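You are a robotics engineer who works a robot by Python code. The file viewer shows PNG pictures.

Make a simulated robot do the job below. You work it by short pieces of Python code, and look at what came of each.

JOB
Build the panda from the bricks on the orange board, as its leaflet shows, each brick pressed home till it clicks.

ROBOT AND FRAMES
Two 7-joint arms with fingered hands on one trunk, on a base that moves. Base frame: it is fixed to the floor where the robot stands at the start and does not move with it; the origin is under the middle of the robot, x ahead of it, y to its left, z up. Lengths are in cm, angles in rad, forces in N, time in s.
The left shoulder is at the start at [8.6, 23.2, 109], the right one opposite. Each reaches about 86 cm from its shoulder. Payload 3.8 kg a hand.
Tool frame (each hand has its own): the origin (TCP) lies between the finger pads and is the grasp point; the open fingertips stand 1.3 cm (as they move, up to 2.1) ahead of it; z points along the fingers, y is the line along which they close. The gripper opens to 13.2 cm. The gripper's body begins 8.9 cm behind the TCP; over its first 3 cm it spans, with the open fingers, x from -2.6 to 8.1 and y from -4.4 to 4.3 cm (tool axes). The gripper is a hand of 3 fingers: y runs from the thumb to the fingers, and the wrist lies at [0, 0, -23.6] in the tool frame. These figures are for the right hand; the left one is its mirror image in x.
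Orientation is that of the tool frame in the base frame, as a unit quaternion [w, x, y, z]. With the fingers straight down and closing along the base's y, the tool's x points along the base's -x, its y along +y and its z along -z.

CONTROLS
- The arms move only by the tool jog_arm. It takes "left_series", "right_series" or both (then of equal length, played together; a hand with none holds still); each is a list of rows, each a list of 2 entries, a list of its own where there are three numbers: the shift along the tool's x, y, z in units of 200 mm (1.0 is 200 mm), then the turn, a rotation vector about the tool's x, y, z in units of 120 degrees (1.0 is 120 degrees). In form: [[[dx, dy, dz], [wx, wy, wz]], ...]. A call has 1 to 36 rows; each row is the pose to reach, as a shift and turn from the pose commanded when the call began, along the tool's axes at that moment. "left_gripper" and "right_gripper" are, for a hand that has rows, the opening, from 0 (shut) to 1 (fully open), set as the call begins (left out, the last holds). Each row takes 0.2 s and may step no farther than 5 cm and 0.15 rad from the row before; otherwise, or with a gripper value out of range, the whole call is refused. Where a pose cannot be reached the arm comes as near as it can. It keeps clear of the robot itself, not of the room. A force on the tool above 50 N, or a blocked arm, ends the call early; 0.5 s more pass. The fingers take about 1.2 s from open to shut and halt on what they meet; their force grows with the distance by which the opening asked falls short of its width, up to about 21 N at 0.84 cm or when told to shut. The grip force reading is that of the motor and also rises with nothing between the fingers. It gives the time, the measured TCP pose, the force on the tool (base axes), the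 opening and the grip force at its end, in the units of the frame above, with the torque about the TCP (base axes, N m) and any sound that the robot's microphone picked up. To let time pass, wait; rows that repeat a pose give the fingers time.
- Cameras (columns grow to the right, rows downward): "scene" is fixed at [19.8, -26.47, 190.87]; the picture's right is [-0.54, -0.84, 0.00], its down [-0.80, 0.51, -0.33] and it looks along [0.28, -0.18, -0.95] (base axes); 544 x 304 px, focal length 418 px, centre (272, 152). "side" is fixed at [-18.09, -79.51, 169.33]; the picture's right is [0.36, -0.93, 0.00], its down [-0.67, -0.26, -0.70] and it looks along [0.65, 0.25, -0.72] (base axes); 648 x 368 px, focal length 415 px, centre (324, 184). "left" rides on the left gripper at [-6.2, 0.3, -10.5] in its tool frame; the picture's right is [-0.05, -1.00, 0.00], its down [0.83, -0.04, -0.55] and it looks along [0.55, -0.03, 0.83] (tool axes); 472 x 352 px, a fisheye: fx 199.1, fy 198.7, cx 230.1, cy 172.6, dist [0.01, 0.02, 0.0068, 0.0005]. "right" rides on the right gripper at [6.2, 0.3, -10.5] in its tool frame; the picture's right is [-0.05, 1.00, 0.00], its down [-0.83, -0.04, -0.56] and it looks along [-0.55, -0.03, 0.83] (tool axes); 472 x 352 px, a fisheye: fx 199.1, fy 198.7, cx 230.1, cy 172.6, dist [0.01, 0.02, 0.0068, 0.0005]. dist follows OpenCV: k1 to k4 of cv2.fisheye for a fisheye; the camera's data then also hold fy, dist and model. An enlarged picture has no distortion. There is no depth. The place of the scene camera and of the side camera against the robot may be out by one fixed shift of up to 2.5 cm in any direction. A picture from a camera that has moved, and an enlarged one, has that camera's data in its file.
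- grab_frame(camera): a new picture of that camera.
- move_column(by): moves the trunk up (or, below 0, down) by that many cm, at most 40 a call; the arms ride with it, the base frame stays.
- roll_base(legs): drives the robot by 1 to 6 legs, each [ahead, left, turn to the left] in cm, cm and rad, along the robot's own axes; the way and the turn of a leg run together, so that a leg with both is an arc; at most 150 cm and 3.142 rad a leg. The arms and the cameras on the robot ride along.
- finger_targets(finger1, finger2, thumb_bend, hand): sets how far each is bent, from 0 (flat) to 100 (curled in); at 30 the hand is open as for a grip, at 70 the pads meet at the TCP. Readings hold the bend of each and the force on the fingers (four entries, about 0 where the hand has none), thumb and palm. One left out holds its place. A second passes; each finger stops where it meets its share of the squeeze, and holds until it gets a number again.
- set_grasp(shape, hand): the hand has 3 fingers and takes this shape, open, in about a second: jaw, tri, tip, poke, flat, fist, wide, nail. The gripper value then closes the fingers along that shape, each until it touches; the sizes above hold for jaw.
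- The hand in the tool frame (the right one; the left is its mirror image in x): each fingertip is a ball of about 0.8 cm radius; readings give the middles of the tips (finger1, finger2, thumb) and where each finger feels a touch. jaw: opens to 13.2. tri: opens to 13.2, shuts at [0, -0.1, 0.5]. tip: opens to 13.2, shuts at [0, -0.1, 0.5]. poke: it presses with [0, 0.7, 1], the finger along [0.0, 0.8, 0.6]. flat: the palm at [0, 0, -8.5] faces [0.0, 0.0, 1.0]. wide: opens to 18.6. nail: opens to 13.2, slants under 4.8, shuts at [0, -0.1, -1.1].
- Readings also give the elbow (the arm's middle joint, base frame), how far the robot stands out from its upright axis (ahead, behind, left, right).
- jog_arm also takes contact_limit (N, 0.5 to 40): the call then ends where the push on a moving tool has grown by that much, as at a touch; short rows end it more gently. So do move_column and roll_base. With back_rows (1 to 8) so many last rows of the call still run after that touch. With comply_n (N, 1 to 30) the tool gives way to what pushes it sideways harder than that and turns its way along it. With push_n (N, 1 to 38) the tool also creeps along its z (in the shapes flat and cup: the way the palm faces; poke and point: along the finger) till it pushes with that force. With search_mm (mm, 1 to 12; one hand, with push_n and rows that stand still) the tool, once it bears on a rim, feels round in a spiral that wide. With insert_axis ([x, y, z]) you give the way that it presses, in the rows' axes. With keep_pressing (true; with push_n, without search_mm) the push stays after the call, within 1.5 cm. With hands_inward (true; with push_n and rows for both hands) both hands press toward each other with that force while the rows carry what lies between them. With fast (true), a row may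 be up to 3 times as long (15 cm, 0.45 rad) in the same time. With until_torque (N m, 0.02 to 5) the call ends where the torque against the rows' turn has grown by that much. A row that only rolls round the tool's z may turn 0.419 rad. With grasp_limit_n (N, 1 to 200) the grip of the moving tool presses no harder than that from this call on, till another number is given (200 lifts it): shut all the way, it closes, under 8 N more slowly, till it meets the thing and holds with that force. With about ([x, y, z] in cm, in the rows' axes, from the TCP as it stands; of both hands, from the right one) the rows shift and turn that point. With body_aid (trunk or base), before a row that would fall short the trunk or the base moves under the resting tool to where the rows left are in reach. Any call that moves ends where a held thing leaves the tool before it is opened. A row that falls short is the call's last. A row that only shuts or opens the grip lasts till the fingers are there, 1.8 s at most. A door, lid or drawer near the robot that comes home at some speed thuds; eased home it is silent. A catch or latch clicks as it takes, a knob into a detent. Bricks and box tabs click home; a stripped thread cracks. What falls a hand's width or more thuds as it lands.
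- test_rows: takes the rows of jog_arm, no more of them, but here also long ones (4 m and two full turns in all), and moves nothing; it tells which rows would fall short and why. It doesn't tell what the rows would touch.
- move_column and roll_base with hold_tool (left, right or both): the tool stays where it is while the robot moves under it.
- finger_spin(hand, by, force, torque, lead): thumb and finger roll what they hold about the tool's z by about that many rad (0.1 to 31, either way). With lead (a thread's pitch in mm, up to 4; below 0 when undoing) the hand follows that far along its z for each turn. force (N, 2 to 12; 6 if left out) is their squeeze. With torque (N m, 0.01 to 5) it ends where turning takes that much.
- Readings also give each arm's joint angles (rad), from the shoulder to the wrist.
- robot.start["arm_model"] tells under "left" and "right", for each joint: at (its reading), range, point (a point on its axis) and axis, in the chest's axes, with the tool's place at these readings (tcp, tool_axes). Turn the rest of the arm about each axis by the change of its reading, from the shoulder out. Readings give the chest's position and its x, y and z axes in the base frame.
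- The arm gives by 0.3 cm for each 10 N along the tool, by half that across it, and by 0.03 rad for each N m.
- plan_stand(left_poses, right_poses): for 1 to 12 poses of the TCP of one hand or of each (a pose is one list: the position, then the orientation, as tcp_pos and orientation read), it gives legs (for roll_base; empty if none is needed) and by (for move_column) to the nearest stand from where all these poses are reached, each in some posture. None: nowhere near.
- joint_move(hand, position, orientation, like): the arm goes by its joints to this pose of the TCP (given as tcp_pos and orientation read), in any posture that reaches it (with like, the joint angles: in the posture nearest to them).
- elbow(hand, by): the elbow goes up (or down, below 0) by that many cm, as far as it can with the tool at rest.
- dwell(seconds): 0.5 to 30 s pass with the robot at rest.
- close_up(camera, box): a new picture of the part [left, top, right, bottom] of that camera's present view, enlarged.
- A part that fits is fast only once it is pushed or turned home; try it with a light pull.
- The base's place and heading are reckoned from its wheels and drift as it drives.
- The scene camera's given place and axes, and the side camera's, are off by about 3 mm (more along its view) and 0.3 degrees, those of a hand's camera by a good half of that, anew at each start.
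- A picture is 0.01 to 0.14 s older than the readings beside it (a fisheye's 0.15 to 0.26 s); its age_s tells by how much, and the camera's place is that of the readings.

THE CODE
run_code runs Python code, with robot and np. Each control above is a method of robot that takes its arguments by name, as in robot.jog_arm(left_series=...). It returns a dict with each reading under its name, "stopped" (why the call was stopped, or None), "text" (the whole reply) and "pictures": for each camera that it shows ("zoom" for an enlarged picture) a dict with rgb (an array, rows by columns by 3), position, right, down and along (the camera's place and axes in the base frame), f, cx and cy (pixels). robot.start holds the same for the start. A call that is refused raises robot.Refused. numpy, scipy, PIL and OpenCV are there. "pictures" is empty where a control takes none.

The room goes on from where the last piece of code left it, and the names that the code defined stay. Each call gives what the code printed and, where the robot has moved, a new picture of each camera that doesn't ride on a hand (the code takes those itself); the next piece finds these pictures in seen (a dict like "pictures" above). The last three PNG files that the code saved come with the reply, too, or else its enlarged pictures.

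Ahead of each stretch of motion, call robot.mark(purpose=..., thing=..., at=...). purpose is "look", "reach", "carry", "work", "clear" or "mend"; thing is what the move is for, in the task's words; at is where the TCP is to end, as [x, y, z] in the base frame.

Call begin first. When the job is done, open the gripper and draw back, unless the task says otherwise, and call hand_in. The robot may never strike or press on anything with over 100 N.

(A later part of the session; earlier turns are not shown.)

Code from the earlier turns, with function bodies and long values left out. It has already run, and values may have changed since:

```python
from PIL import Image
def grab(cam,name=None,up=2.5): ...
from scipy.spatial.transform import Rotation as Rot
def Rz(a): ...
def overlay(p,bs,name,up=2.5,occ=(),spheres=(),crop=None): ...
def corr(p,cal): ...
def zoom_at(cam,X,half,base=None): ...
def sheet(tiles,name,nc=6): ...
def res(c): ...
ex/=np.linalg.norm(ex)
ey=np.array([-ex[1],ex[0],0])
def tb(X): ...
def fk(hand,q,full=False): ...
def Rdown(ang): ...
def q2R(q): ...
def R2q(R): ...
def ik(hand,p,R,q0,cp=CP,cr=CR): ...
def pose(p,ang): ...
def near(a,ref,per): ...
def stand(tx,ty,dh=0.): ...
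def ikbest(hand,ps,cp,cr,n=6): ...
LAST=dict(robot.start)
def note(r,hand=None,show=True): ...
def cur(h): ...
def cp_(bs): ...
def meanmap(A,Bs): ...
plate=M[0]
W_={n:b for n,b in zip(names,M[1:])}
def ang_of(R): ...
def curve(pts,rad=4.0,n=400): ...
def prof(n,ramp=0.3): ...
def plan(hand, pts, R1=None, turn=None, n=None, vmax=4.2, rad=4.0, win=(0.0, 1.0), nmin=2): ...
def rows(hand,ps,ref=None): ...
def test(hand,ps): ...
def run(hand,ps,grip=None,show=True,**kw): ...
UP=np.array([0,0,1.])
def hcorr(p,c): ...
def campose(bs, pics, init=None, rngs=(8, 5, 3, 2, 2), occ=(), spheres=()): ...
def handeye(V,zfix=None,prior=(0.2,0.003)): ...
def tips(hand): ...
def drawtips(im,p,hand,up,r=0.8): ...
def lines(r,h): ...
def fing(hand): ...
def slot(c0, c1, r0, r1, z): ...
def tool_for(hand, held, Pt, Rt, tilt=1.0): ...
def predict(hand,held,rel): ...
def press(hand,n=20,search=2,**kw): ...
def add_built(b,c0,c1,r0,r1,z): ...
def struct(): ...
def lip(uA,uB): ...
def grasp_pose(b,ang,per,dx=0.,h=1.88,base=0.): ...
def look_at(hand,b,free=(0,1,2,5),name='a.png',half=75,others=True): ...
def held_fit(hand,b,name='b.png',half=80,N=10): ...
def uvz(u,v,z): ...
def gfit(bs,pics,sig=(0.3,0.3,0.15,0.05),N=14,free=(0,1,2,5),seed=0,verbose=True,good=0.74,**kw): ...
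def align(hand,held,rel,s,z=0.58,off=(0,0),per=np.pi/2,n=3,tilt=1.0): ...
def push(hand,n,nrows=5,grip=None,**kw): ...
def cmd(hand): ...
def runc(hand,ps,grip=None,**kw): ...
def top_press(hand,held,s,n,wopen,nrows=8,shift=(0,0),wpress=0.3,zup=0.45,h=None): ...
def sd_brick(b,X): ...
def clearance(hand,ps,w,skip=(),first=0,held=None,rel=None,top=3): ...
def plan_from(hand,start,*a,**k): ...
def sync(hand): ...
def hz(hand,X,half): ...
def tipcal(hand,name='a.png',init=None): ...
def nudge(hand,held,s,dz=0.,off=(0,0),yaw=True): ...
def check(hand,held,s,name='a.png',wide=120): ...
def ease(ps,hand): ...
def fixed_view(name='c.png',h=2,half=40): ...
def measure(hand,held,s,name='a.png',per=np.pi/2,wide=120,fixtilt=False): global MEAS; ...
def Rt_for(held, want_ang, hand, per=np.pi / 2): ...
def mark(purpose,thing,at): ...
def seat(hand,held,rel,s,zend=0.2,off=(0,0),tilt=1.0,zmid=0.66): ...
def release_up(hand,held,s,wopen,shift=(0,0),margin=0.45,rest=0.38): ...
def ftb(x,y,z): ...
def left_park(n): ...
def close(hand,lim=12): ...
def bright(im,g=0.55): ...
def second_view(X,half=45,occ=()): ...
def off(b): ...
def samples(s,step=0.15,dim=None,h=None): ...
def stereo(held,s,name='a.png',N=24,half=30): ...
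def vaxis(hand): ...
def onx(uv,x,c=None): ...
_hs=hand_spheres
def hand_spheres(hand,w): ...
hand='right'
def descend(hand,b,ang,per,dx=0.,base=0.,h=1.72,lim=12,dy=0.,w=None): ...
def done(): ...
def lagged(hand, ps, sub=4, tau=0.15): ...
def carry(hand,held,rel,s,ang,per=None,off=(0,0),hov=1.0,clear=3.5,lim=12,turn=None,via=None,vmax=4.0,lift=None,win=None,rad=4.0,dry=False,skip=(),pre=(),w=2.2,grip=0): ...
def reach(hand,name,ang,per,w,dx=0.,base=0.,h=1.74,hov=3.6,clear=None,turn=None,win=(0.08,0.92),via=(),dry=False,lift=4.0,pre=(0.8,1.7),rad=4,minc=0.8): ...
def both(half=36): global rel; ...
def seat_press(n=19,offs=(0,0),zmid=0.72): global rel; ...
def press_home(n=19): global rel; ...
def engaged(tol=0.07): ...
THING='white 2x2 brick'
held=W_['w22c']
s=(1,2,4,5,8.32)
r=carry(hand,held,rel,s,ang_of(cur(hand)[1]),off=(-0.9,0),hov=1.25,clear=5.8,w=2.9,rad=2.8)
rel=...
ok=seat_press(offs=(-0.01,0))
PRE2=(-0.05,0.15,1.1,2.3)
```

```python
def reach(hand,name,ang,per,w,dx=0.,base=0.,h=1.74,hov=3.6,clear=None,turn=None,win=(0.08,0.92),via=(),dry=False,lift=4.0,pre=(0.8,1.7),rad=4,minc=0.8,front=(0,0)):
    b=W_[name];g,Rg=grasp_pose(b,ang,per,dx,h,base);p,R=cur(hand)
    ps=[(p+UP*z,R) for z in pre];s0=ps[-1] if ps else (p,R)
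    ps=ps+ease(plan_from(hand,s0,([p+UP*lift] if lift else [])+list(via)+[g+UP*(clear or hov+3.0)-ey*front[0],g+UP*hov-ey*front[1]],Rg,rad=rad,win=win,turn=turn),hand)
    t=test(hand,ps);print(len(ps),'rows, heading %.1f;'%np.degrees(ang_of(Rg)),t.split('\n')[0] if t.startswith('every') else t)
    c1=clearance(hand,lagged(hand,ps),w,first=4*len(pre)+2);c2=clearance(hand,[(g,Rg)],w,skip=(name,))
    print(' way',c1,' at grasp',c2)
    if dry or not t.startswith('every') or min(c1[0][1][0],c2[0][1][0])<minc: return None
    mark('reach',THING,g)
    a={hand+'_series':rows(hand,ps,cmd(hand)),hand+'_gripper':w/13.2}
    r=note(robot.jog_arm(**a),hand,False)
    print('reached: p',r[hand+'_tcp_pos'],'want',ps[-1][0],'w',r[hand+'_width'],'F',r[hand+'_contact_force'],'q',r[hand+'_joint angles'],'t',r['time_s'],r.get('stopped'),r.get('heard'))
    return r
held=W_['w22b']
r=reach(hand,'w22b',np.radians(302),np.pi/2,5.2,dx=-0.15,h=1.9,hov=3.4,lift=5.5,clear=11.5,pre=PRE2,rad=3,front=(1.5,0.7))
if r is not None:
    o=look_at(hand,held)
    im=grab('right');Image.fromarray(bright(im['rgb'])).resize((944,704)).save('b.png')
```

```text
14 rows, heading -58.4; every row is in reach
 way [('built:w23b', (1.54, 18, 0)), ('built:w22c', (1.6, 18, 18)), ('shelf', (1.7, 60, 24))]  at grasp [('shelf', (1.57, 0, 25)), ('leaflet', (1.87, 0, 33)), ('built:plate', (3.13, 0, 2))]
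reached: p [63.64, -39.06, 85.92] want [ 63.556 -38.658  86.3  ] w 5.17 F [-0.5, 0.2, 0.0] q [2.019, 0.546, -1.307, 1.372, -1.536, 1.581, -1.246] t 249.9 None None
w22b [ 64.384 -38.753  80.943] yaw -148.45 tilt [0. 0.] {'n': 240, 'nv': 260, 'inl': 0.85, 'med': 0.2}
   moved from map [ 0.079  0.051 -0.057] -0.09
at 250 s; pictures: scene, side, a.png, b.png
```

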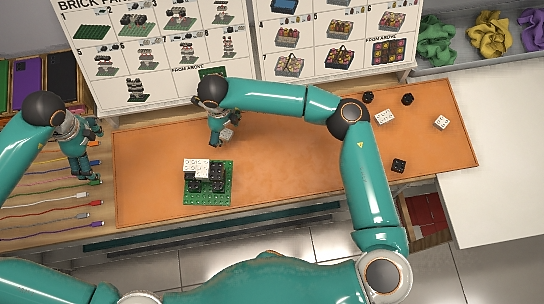

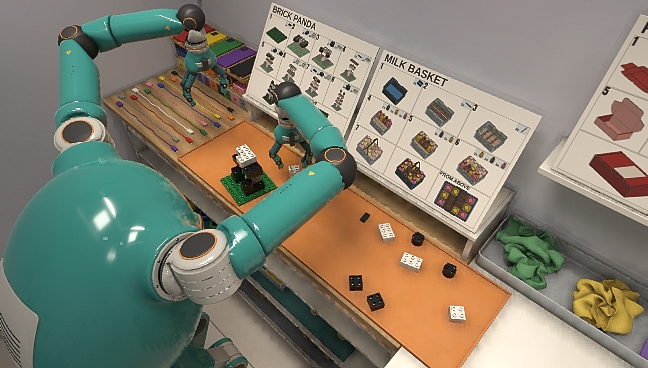

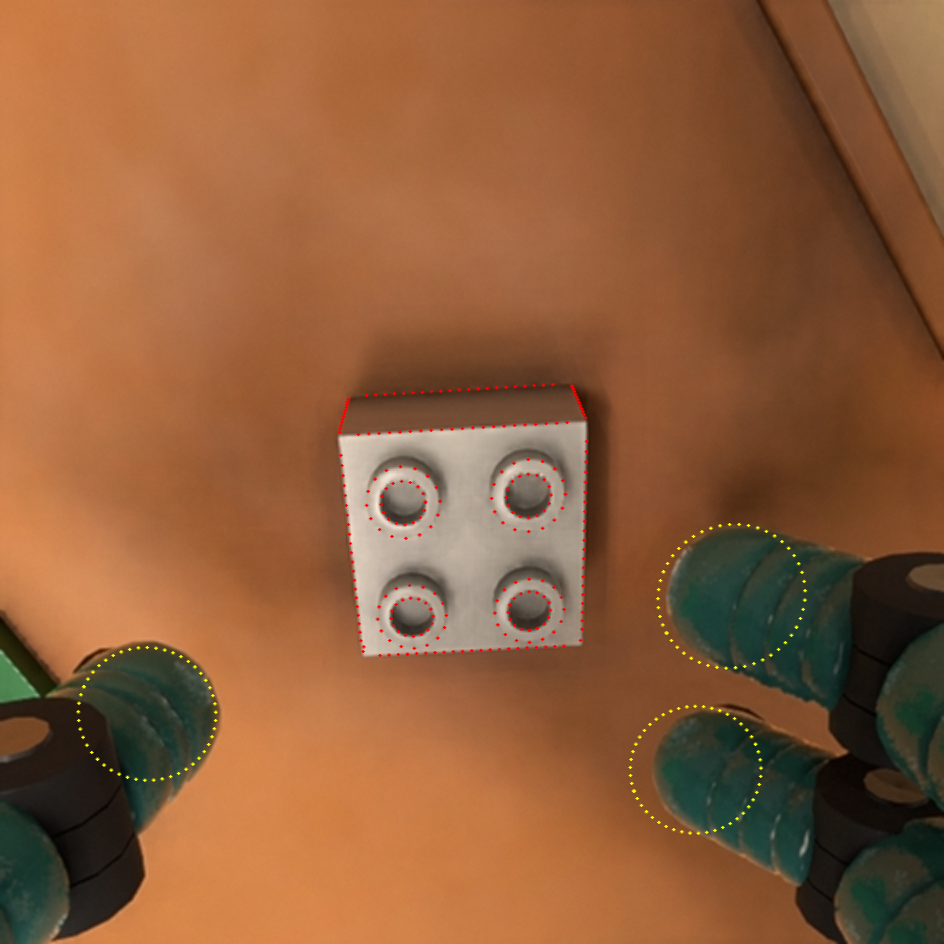

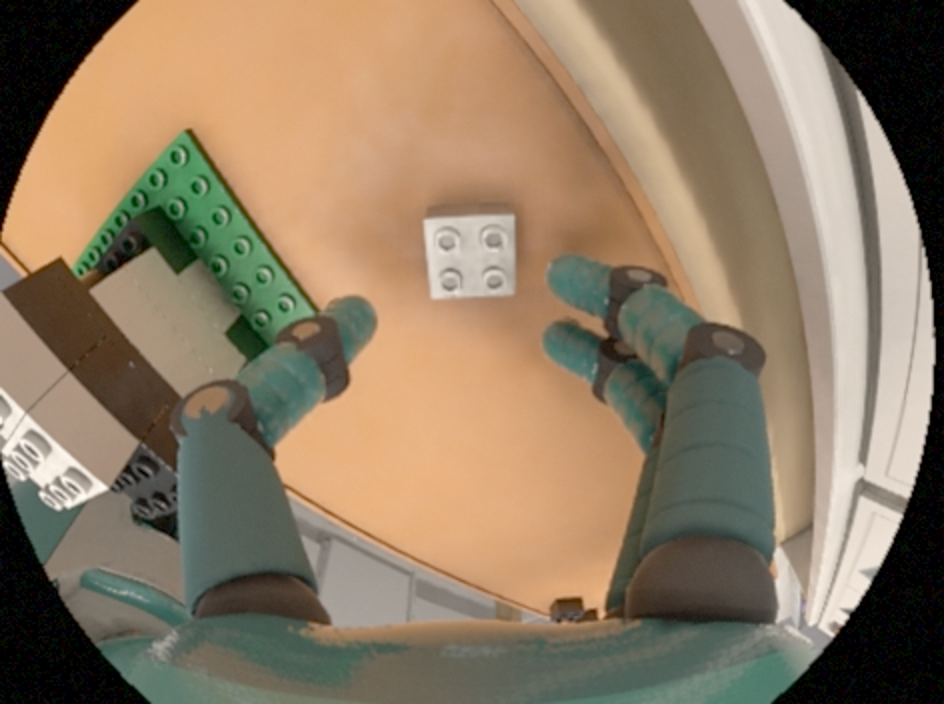

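```python
rel=descend(hand,held,np.radians(302),np.pi/2,dx=-0.15,h=1.88)
print(rel is not None)
s=(5,6,4,5,8.32)
if rel is not None:
    p,R=cur(hand)
    carry(hand,held,rel,s,ang_of(R)+np.radians(24),off=(0.9,0),hov=1.25,clear=4.2,w=2.9,rad=3.0,lift=3.0,via=[p+UP*11.5-ey*2.0],win=(0.35,0.85),dry=True)
```

```text
down: p [64.53, -38.98, 82.91] want [ 64.282 -38.874  82.823] F [0.6, 1.0, -0.2] w 5.17 None None
closed: p [64.53, -38.97, 82.92] F [-0.7, 0.0, -0.9] w 2.79 g 12.2 ff [3.4, 3.8, 0.1, 0.1, 7.1, 0.0] t 252.7 None None
w22b [ 64.499 -38.943  80.938] yaw -148.54 tilt [0.041 0.202] {'n': 215, 'nv': 234, 'inl': 0.82, 'med': 0.2}
   in tool [0.098 0.099 1.909] tips in brick [[-1.12, 2.15, 1.39], [1.28, 2.19, 1.36], [0.1, -2.33, 1.51]]
True
10 rows to heading -34.2 [('built:k23b', (0.82, 8, 35)), ('built:w23b', (0.86, 8, 18)), ('built:k22a', (1.48, 9, 36)), ('shelf', (1.71, 1, 24))]
  with lag [('built:k23b', (0.82, 46, 35)), ('built:w23b', (0.86, 47, 18)), ('built:k22a', (1.48, 51, 38)), ('shelf', (1.67, 8, 24))]
at 253 s; pictures: scene, side, b.png
```

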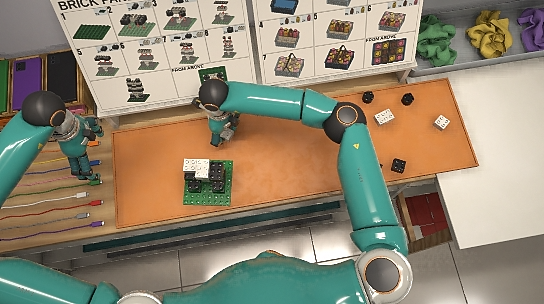

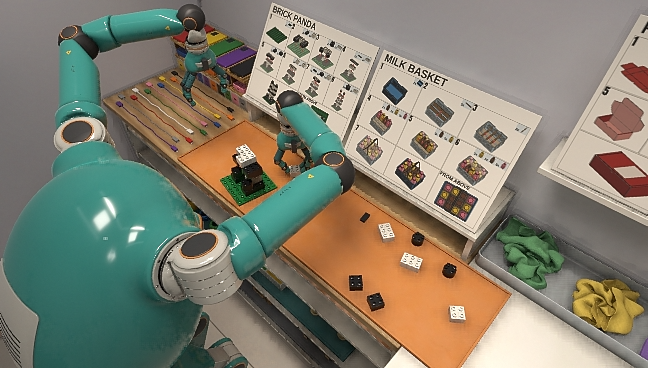

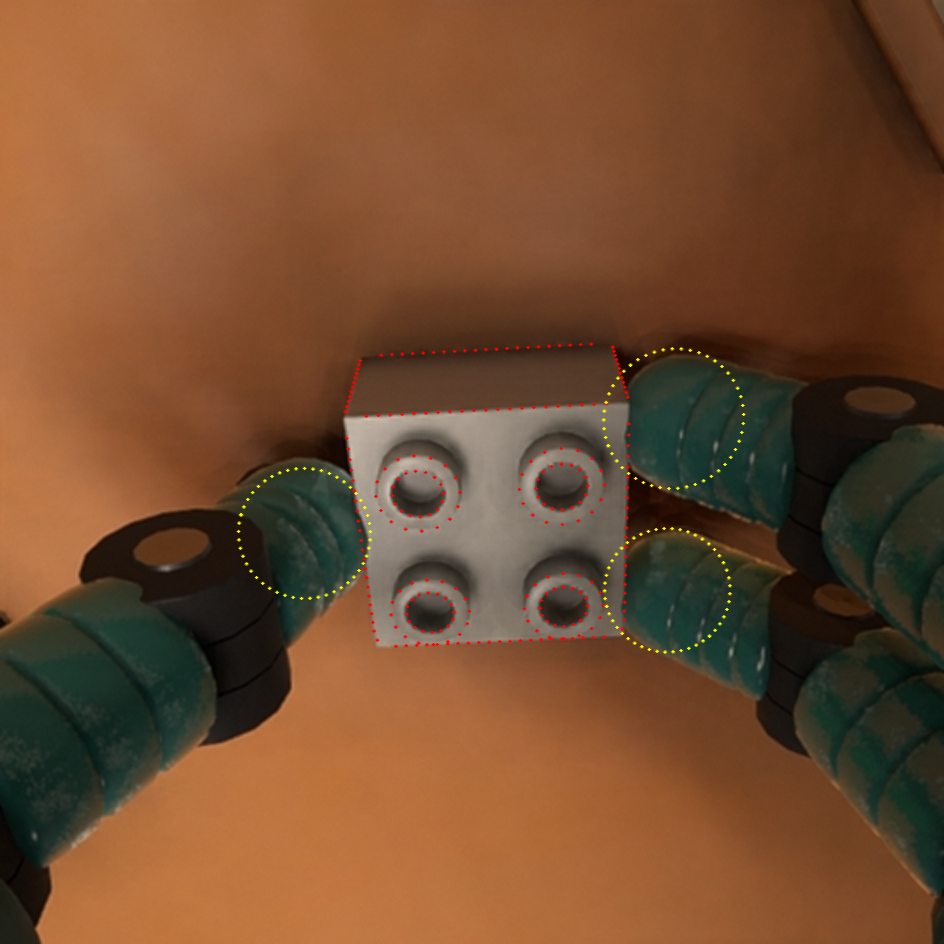

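```python
r=carry(hand,held,rel,s,ang_of(R)+np.radians(24),off=(0.9,0),hov=1.25,clear=4.4,w=2.9,rad=3.0,lift=3.0,via=[p+UP*12.5-ey*2.0],win=(0.35,0.85),vmax=3.6)
if r is not None: rel=measure(hand,held,s);print(((tips(hand)-held.p)@plate.R).round(2))
```

```text
11 rows to heading -34.2 [('built:k23b', (0.82, 9, 35)), ('built:w23b', (0.86, 9, 18)), ('built:k22a', (1.48, 10, 36)), ('shelf', (1.59, 1, 24))]
  with lag [('built:k23b', (0.82, 50, 35)), ('built:w23b', (0.86, 50, 18)), ('built:k22a', (1.48, 55, 38)), ('shelf', (1.57, 8, 24))]
carried: p [54.15, -32.1, 93.16] want [ 54.139 -31.974  93.108] F [-1.1, 0.2, 0.0] w 2.78 g 11.4 ff [5.6, 5.6, 0.1, 0.0, 11.3, 0.0] q [2.114, 0.559, -1.192, 1.719, -1.421, 1.681, -1.306] t 255.0 None None
w22b [ 54.282 -31.897  91.297] yaw -123.63 tilt [ 1.815 -1.012] {'n': 228, 'nv': 230, 'inl': 0.93, 'med': 0.22}
plate [ 55.258 -27.566  80.954] yaw -34.01 tilt [0.008 0.206] {'n': 2696, 'nv': 2785, 'inl': 0.78, 'med': 0.33}
   offset u 0.968 v 0.033 z 1.408  dyaw 0.38  tilt u -0.00 v 2.18
   in tool [0.115 0.089 1.832] tips z [1.43 1.38 1.36]
[[ 2.03  1.09  1.35]
 [ 2.13 -1.33  1.3 ]
 [-2.21 -0.18  1.45]]
at 255 s; pictures: scene, side, a.png
```

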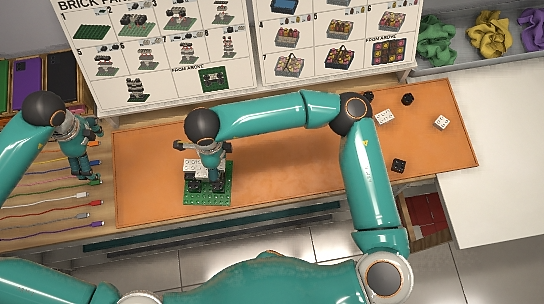

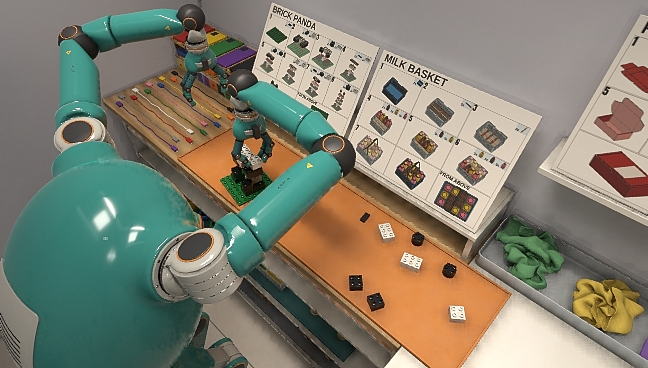

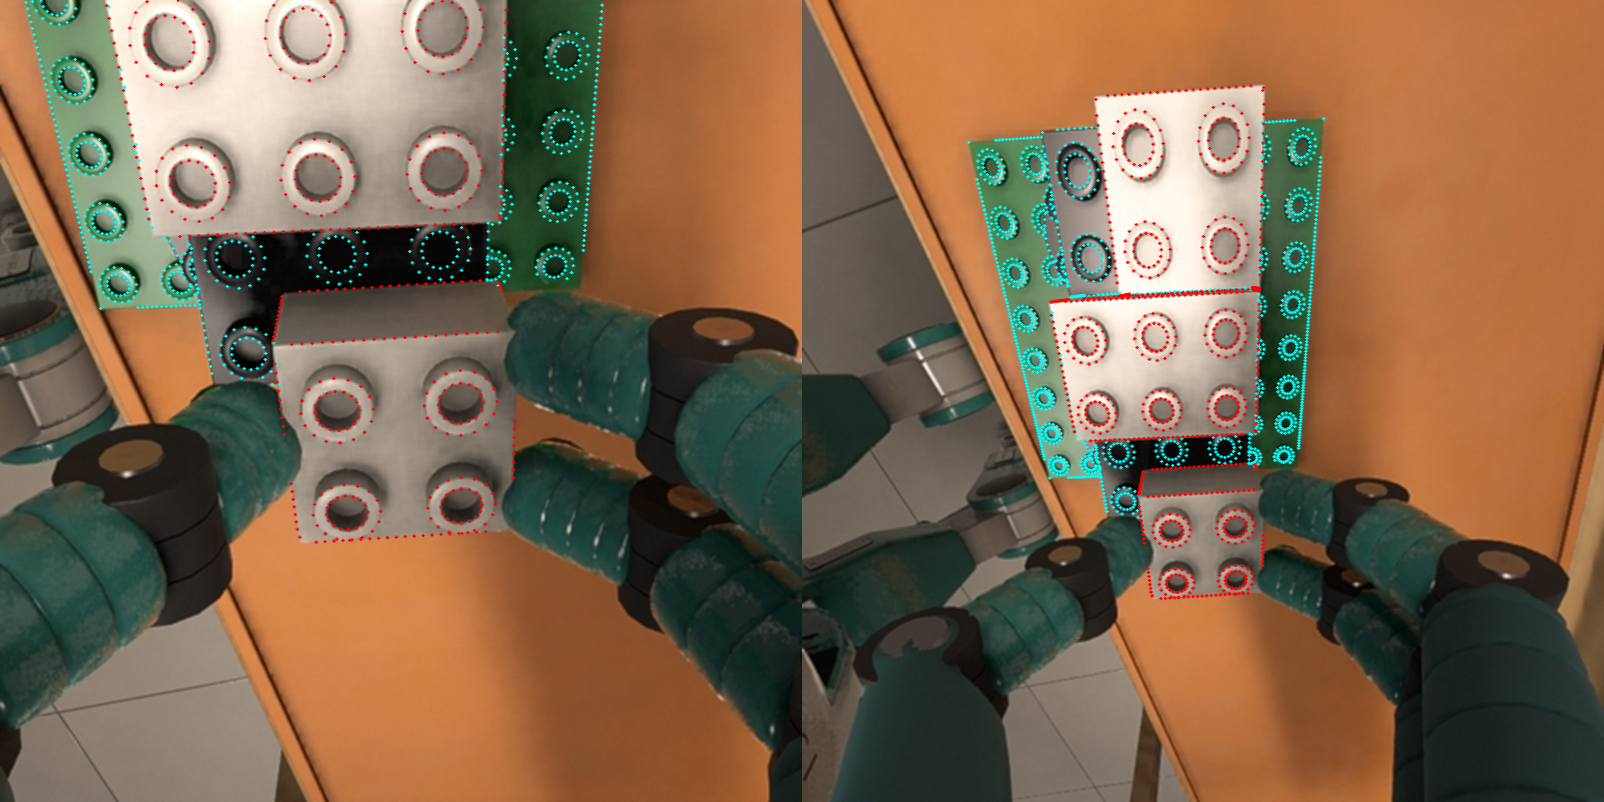

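```python
ok=seat_press(offs=(0.01,0));print(ok)
```

```text
seated: F [-0.6, -0.7, 3.4] w 2.79 ff [5.7, 5.9, 0.0, 0.1, 11.7, 0.0] t 256.5 None heard None
w22b [ 54.818 -31.305  90.196] yaw -124.17 tilt [0.513 0.847] {'n': 203, 'nv': 229, 'inl': 0.76, 'med': 0.29}
plate [ 55.307 -27.766  80.945] yaw -33.93 tilt [0.017 0.171] {'n': 2399, 'nv': 2476, 'inl': 0.82, 'med': 0.29}
   offset u 0.033 v -0.017 z 0.320  dyaw -0.24  tilt u -0.84 v 0.03
   in tool [0.063 0.093 1.819] tips z [1.44 1.35 1.35]
pushed: moved [ 0.076 -0.062 -0.421] F [-2.4, -1.7, 18.5] mean [-1.36, -2.25, 14.42] T [0.0, -0.02, 0.01] w 2.78 g 21.0 ff [11.7, 11.8, 0.1, 0.0, 23.4, 0.0] t 258.2 | stopped: None | heard: click
w22b [ 54.739 -31.237  89.923] yaw -124.12 tilt [-0.116  0.369] {'n': 197, 'nv': 234, 'inl': 0.75, 'med': 0.28}
plate [ 55.228 -27.699  81.013] yaw -33.84 tilt [-0.098  0.151] {'n': 2308, 'nv': 2381, 'inl': 0.82, 'med': 0.29}
   offset u 0.023 v -0.011 z -0.019  dyaw -0.28  tilt u -0.17 v -0.14
   in tool [0.056 0.096 1.683] tips z [1.3  1.22 1.31]
True
at 258 s; pictures: scene, side, a.png
```

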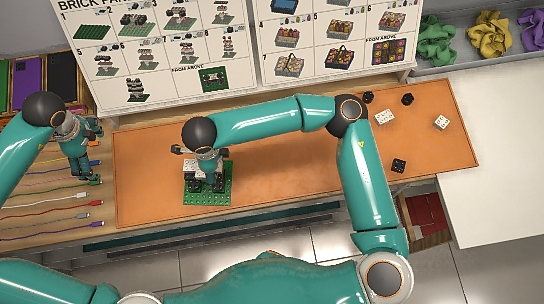

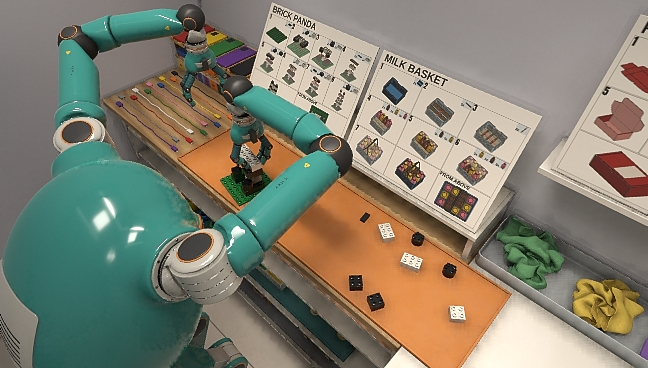

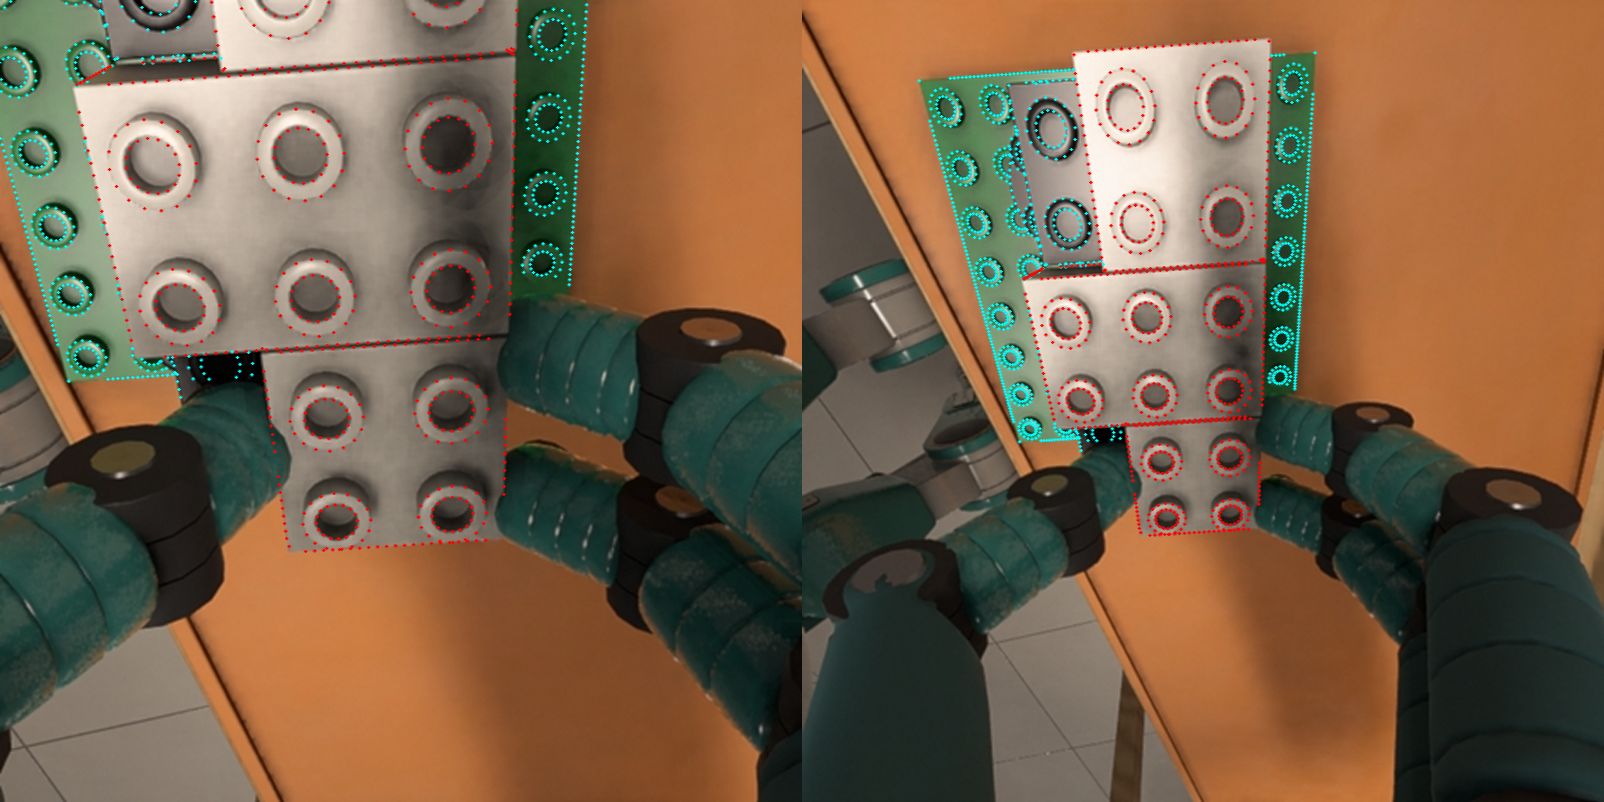

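```python
done()
t=W_['t12'];print(t.p,np.degrees(t.yaw),t.nx,t.ny,t.h,t.studs)
keep=LAST['right_shape'];LAST['right_shape']='nail'
for a in (75,255):
    for w in (2.2,2.6,3.0):
        g,Rg=grasp_pose(t,np.radians(a),np.pi,0,-0.35,np.pi/2)
        print(a,w,np.degrees(ang_of(Rg)).round(1),clearance(hand,[(g,Rg)],w,skip=('t12',)))
LAST['right_shape']=keep
zz=zoom_at('scene',t.p+ex*3,22);z2=zoom_at('side',t.p+ex*3,22)
Image.fromarray(np.hstack([np.array(Image.fromarray(q['rgb']).resize((800,int(800*q['rgb'].shape[0]/q['rgb'].shape[1]))))[:440] for q in(zz,z2)])).save('a.png')
```

```text
[ 55.056 -64.365  81.   ] 164.9966452493567 2 1 0.64 False
75 2.2 75.0 [('w23a', (-0.05, 0, 4)), ('leaflet', (2.6, 0, 30)), ('shelf', (2.82, 0, 30))]
75 2.6 75.0 [('w23a', (-0.14, 0, 4)), ('leaflet', (2.6, 0, 30)), ('shelf', (2.82, 0, 30))]
75 3.0 75.0 [('w23a', (-0.22, 0, 4)), ('leaflet', (2.6, 0, 30)), ('shelf', (2.82, 0, 30))]
255 2.2 -105.0 [('shelf', (-1.9, 0, 33)), ('w23a', (-0.34, 0, 12)), ('leaflet', (0.5, 0, 34))]
255 2.6 -105.0 [('shelf', (-1.9, 0, 33)), ('w23a', (-0.53, 0, 12)), ('leaflet', (0.5, 0, 34))]
255 3.0 -105.0 [('shelf', (-1.9, 0, 33)), ('w23a', (-0.71, 0, 12)), ('leaflet', (0.5, 0, 34))]
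at 258 s; pictures: a.png
```

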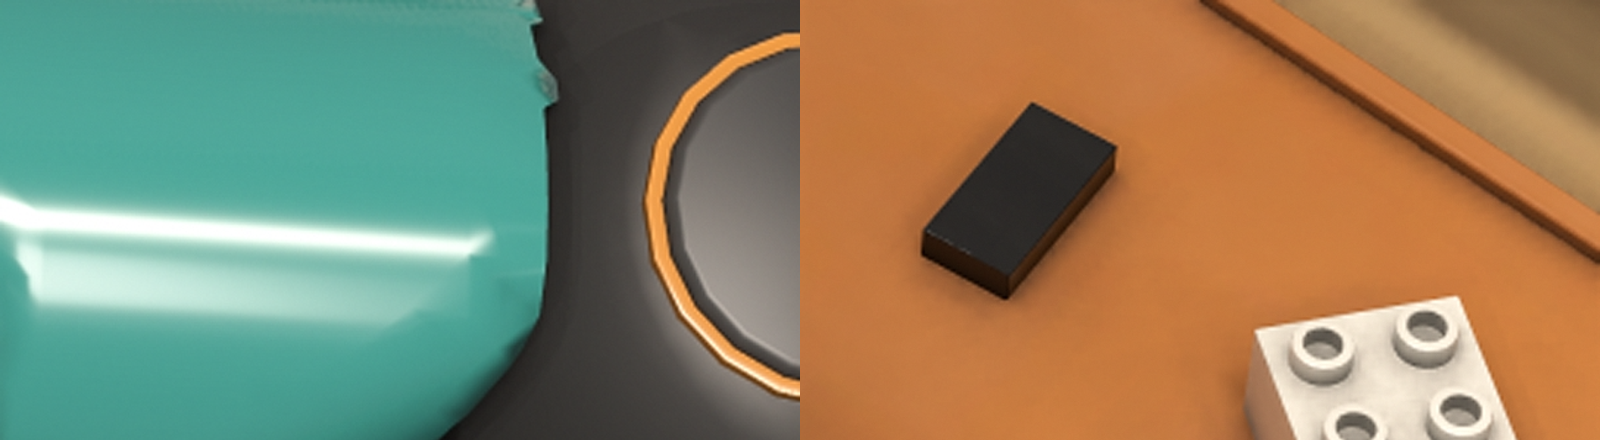

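```python
def rows(hand,ps,ref=None):
    p0,R0=ref or cur(hand);out=[];last=np.zeros(3)
    for p,R in ps:
        v=Rot.from_matrix(R0.T@R).as_rotvec();n=np.linalg.norm(v)
        if n>1e-6:
            alt=v*(1-2*np.pi/n)
            if np.linalg.norm(alt-last)<np.linalg.norm(v-last): v=alt
        last=v;out.append([(R0.T@(p-p0)/20).tolist(),(v/(2*np.pi/3)).tolist()])
    return out
THING='black 1x2 tile (nose)'
for w in (2.8,3.2):
    g,Rg=grasp_pose(t,np.radians(75),np.pi,0,1.28,np.pi/2);print(w,clearance(hand,[(g,Rg)],w,skip=('t12',)))
reach(hand,'t12',np.radians(75),np.pi,4.4,base=np.pi/2,h=1.3,hov=3.0,lift=5.0,clear=8,pre=PRE2,turn=np.radians(-251),win=(0.0,1.0),dry=True,via=[ftb(48,13,94)])
```

```text
2.8 [('w23a', (0.94, 0, 3)), ('leaflet', (3.03, 0, 30)), ('shelf', (3.39, 0, 27))]
3.2 [('w23a', (0.82, 0, 3)), ('leaflet', (3.03, 0, 30)), ('shelf', (3.39, 0, 27))]
Traceback (most recent call last):
  File "code134", line 13, in <module>
    reach(hand,'t12',np.radians(75),np.pi,4.4,base=np.pi/2,h=1.3,hov=3.0,lift=5.0,clear=8,pre=PRE2,turn=np.radians(-251),win=(0.0,1.0),dry=True,via=[ftb(48,13,94)])
    ~~~~~^^^^^^^^^^^^^^^^^^^^^^^^^^^^^^^^^^^^^^^^^^^^^^^^^^^^^^^^^^^^^^^^^^^^^^^^^^^^^^^^^^^^^^^^^^^^^^^^^^^^^^^^^^^^^^^^^^^^^^^^^^^^^^^^^^^^^^^^^^^^^^^^^^^^^^^^^^^
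  File "code129", line 5, in reach
    t=test(hand,ps);print(len(ps),'rows, heading %.1f;'%np.degrees(ang_of(Rg)),t.split('\n')[0] if t.startswith('every') else t)
  File "code18", line 49, in test
    r=robot.test_rows(**{hand+'_series':rows(hand,ps)});return r['text']
Refused: the rows must be a list of 1 to 36 entries
at 258 s; pictures: none, as the robot has not moved
```

```python
DR=0.145
def plan(hand,pts,R1=None,turn=None,n=None,vmax=4.2,rad=4.0,win=(0.,1.),nmin=2):
    p0,R0=cur(hand);R1=R0 if R1 is None else R1
    f,L=curve([p0]+list(pts),rad)
    da=near(ang_of(R1)-ang_of(R0),0 if turn is None else turn,2*np.pi)
    rest=Rot.from_matrix((Rz(da)@R0).T@R1).as_rotvec()
    def poses(n):
        ss=prof(n);tt=(np.arange(n)+1)/n;out=[]
        ks=np.interp(np.clip((tt-win[0])/(win[1]-win[0]),0,1),np.r_[0,(np.arange(40)+1)/40],np.r_[0,prof(40,0.2)])
        for s_,k in zip(ss,ks): out.append((f(s_),Rz(da*k)@R0@Rot.from_rotvec(rest*k).as_matrix()))
        return out
    if n: return poses(n)
    for n in range(nmin,80):
        ps=poses(n);al=[(p0,R0)]+ps
        dp=max(np.linalg.norm(a[0]-b[0]) for a,b in zip(al,al[1:]));dr=max(Rot.from_matrix(a[1].T@b[1]).magnitude() for a,b in zip(al,al[1:]))
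        if dp<=vmax and dr<=DR: return ps
def reach(hand,name,ang,per,w,dx=0.,base=0.,h=1.74,hov=3.6,clear=None,turn=None,win=(0.08,0.92),via=(),dry=False,lift=4.0,pre=(0.8,1.7),rad=4,minc=0.8,front=(0,0),fast=False):
    global DR
    b=W_[name];g,Rg=grasp_pose(b,ang,per,dx,h,base);p,R=cur(hand)
    ps=[(p+UP*z,R) for z in pre];s0=ps[-1] if ps else (p,R)
    DR=fast or 0.145
    try: ps=ps+ease(plan_from(hand,s0,([p+UP*lift] if lift else [])+list(via)+[g+UP*(clear or hov+3.0)-ey*front[0],g+UP*hov-ey*front[1]],Rg,rad=rad,win=win,turn=turn),hand)
    finally: DR=0.145
    t=test(hand,ps);print(len(ps),'rows, heading %.1f;'%np.degrees(ang_of(Rg)),t.split('\n')[0] if t.startswith('every') else t)
    c1=clearance(hand,lagged(hand,ps),w,first=4*len(pre)+2);c2=clearance(hand,[(g,Rg)],w,skip=(name,))
    print(' way',c1,' at grasp',c2)
    if dry or not t.startswith('every') or min(c1[0][1][0],c2[0][1][0])<minc: return None
    mark('reach',THING,g)
    a={hand+'_series':rows(hand,ps,cmd(hand)),hand+'_gripper':w/13.2}
    if fast: a['fast']=True
    r=note(robot.jog_arm(**a),hand,False)
    print('reached: p',r[hand+'_tcp_pos'],'want',ps[-1][0],'w',r[hand+'_width'],'F',r[hand+'_contact_force'],'q',r[hand+'_joint angles'],'t',r['time_s'],r.get('stopped'),r.get('heard'))
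    return r
reach(hand,'t12',np.radians(75),np.pi,4.6,base=np.pi/2,h=1.3,hov=3.2,lift=5.5,clear=8,pre=PRE2,turn=np.radians(-251),win=(0.05,0.92),dry=True,via=[ftb(48,12,95)],fast=0.25,front=(1.0,0))
```

```text
31 rows, heading 75.0; every row is in reach
 way [('built:w22b', (1.07, 18, 9)), ('built:w23b', (1.19, 18, 18)), ('built:k23b', (1.99, 18, 0))]  at grasp [('w23a', (0.41, 0, 3)), ('leaflet', (3.03, 0, 30)), ('shelf', (3.4, 0, 27))]
at 258 s; pictures: scene, side
```

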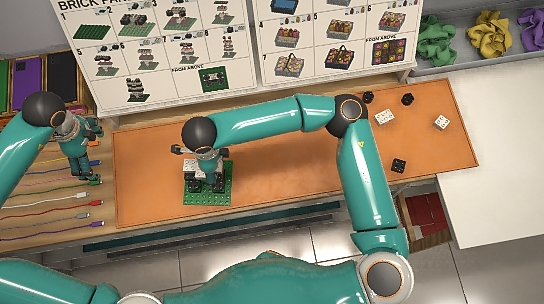

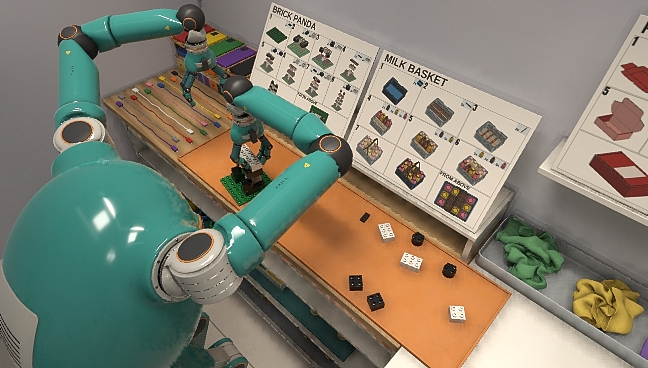

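```python
held=W_['t12']
r=reach(hand,'t12',np.radians(75),np.pi,4.6,base=np.pi/2,h=1.3,hov=3.2,lift=5.5,clear=8,pre=PRE2,turn=np.radians(-251),win=(0.07,0.92),via=[ftb(48,12,95)],fast=0.25,front=(1.0,0),minc=0.3)
if r is not None: o=look_at(hand,held,half=60)
print(LAST['right_fingertips'])
```

```text
31 rows, heading 75.0; every row is in reach
 way [('built:w22b', (1.07, 18, 9)), ('built:w23b', (1.19, 18, 18)), ('built:k23b', (1.99, 18, 0))]  at grasp [('w23a', (0.41, 0, 3)), ('leaflet', (3.03, 0, 30)), ('shelf', (3.4, 0, 27))]
reached: p [55.1, -64.47, 85.34] want [ 55.069 -64.317  85.5  ] w 4.6 F [0.4, 0.1, 0.4] q [1.991, 1.227, -1.506, 1.667, -1.41, 1.417, 2.307] t 264.5 None None
t12 [ 55.085 -64.386  80.972] yaw 165.23 tilt [0. 0.] {'n': 107, 'nv': 107, 'inl': 0.91, 'med': 0.24}
   moved from map [ 0.028 -0.021 -0.028] 0.24
[[1.28, 3.08, 0.57], [-1.26, 3.15, 0.57], [-0.02, -3.08, 0.34]]
at 265 s; pictures: scene, side, a.png
```

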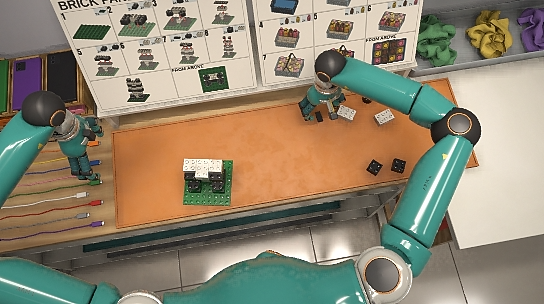

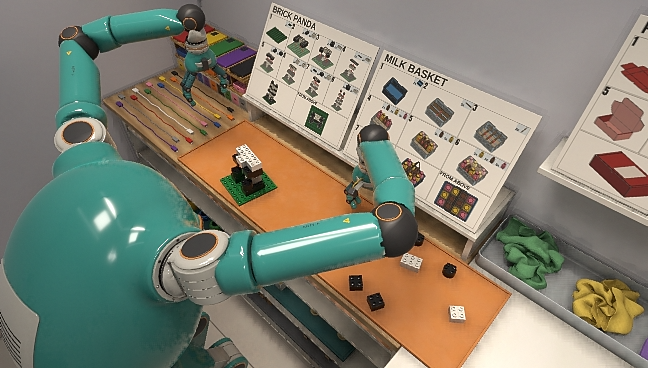

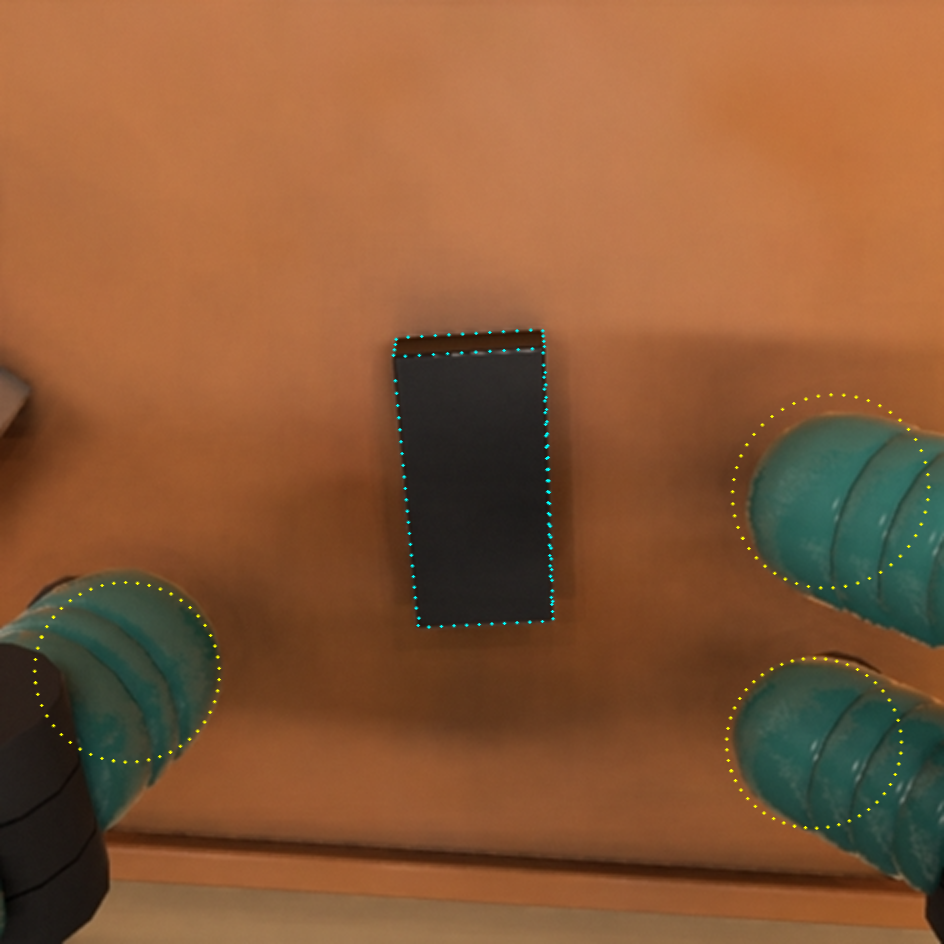

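```python
g,Rg=grasp_pose(held,np.radians(75),np.pi,0,1.42,np.pi/2)
r=run(hand,plan(hand,[g+UP*1.5,g],Rg,n=4,rad=1.5),show=False,grip=2.9/13.2)
print('down: p',r[hand+'_tcp_pos'],'want',g,'F',r[hand+'_contact_force'],'w',r[hand+'_width'],r.get('stopped'),r.get('heard'))
o=look_at(hand,held,half=50)
print(((tips(hand)-held.p)@held.R).round(2))
```

```text
down: p [54.97, -64.29, 82.45] want [ 55.097 -64.338  82.392] F [0.0, -0.3, 0.5] w 2.82 None None
t12 [ 54.95  -64.271  81.027] yaw 165.24 tilt [0. 0.] {'n': 107, 'nv': 107, 'inl': 0.81, 'med': 0.24}
   moved from map [-0.134  0.115  0.055] 0.01
[[ 1.34 -1.95  1.06]
 [-1.11 -1.96  1.04]
 [ 0.15  1.89  1.03]]
at 266 s; pictures: scene, side, a.png
```

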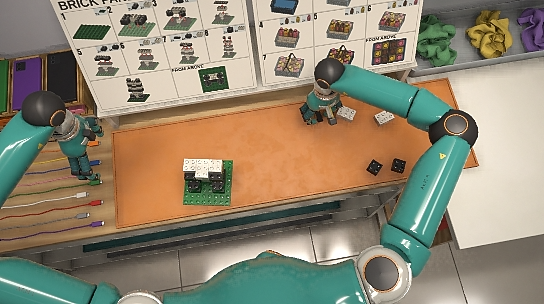

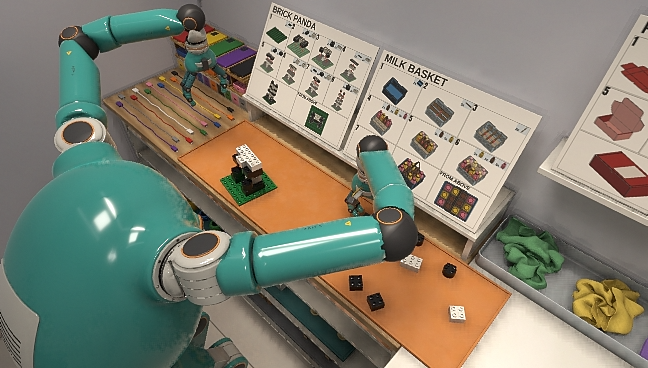

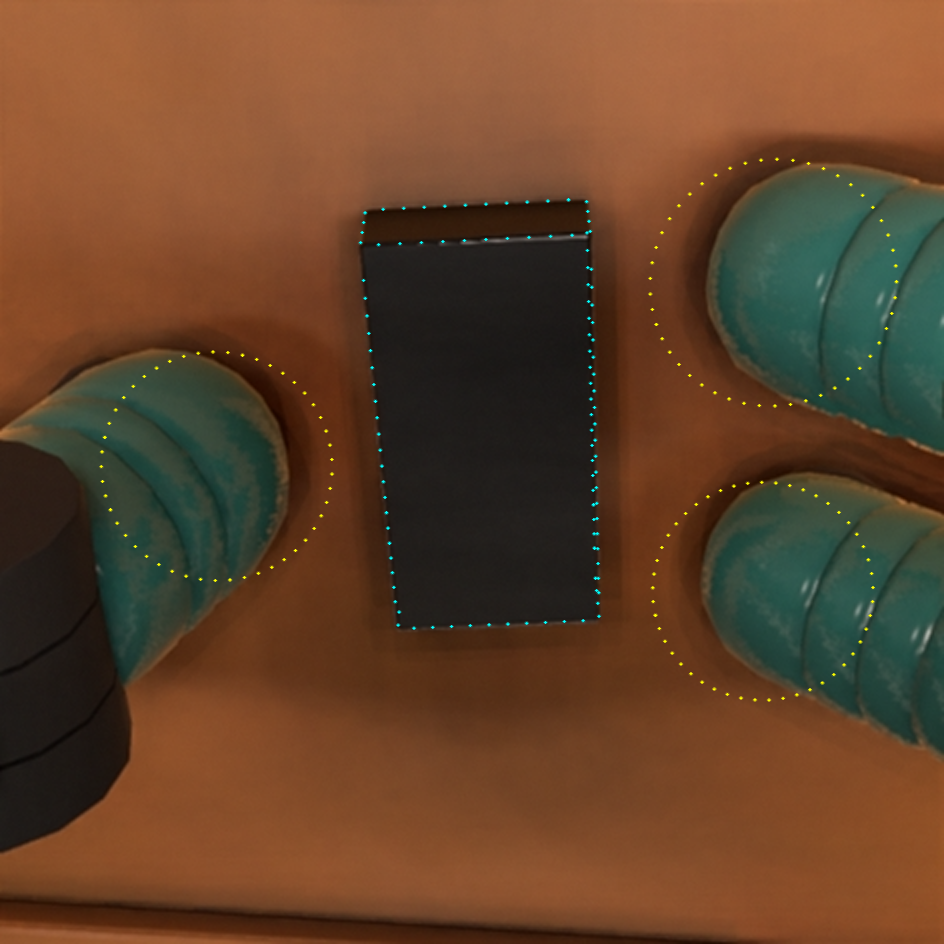

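```python
r=push(hand,3,3)
r=push(hand,3,3,grip=0,grasp_limit_n=5)
z=hz(hand,held.p+UP*0.3,50)
o=gfit(held,z,free=(0,1,2,5),spheres=fing(hand)[::8],sig=(0.15,0.15,0.05,0.03),N=10)
print(((tips(hand)-held.p)@held.R).round(2))
Image.fromarray(drawtips(overlay(dict(z,rgb=bright(z['rgb'])),held,None,up=2),z,hand,2)).save('a.png')
```

```text
pushed: moved [ 0.163 -0.111 -0.266] F [-1.2, 0.2, 4.0] mean [-0.14, -0.14, 0.92] T [0.01, 0.01, 0.0] w 2.92 g 0.0 ff [1.3, 1.4, 0.1, 0.1, 1.6, 0.1] t 266.5 | stopped: None | heard: None
pushed: moved [-0.16 -0.26  0.16] F [-0.9, -2.1, 4.5] mean [-0.72, -1.38, 4.04] T [-0.12, 0.0, -0.01] w 1.05 g 0.0 ff [0.3, 0.3, 0.0, 0.1, 4.1, 0.0] t 267.6 | stopped: None | heard: None
t12 [ 54.988 -64.401  80.999] yaw 165.48 tilt [0. 0.] {'n': 49, 'nv': 49, 'inl': 0.92, 'med': 0.22}
[[ 1.31 -1.08  0.82]
 [-1.07 -1.2   0.94]
 [ 0.11  1.67  0.84]]
at 268 s; pictures: scene, side, a.png
```

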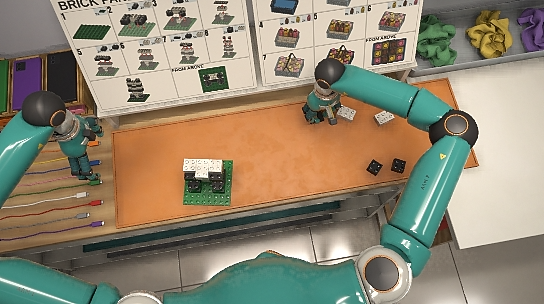

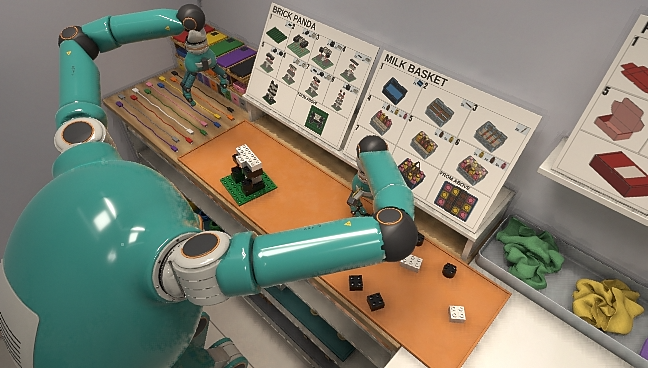

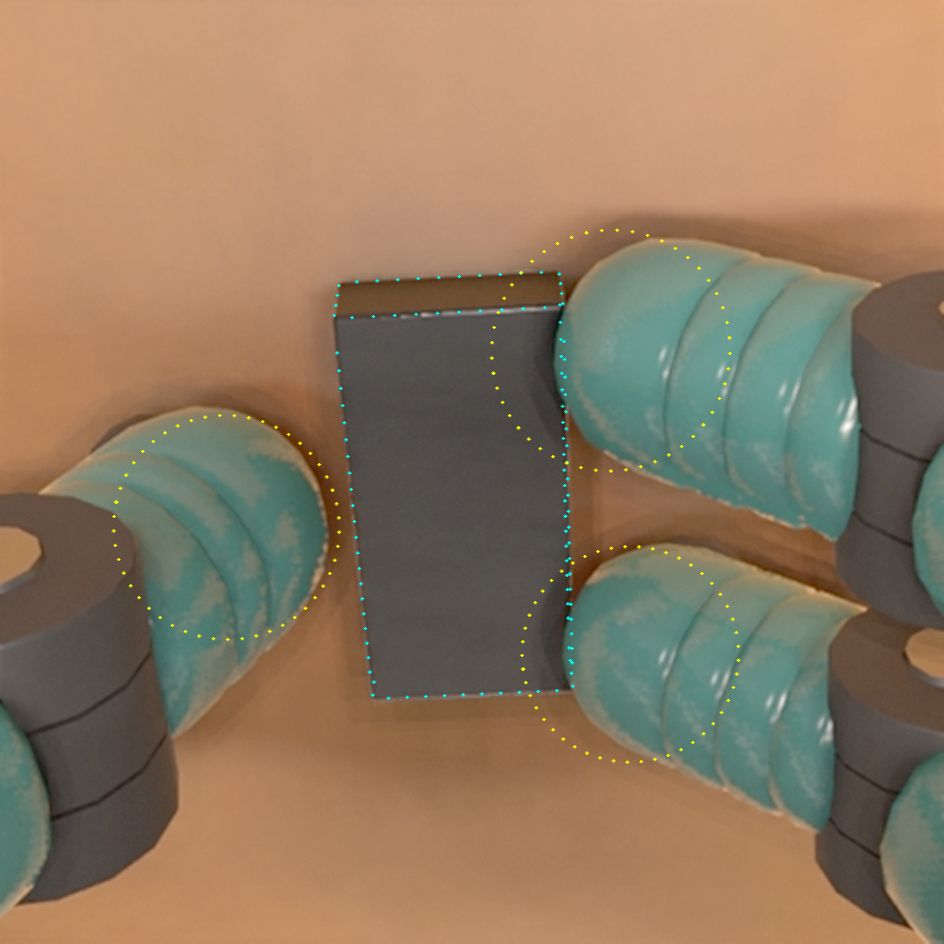

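```python
r=note(robot.dwell(seconds=0.5),hand,False)
print(r['right_tcp_pos'],r['right_contact_force'],'w',r['right_width'],'g',r['right_grip_force'],r['right_finger forces'],r['right_fingertips'])
z=hz(hand,held.p+UP*0.3,50)
o=gfit(held,z,free=range(6),spheres=fing(hand)[::8],sig=(0.15,0.15,0.05,0.03),N=10)
print(((tips(hand)-held.p)@held.R).round(2))
Image.fromarray(drawtips(overlay(dict(z,rgb=bright(z['rgb'])),held,None,up=2),z,hand,2)).save('a.png')
```

```text
[54.89, -64.39, 82.39] [-0.6, -1.8, 4.1] w 0.99 g 4.9 [1.9, 1.5, 0.0, 0.1, 5.9, 0.1] [[1.25, 1.0, 0.5], [-1.19, 0.99, 0.55], [-0.01, -1.65, 0.4]]
t12 [ 55.001 -64.643  80.81 ] yaw 165.65 tilt [ 0.013 -0.864] {'n': 46, 'nv': 46, 'inl': 0.98, 'med': 0.19}
[[ 1.33 -1.29  0.88]
 [-1.11 -1.27  0.84]
 [ 0.08  1.36  1.02]]
at 268 s; pictures: scene, side, a.png
```

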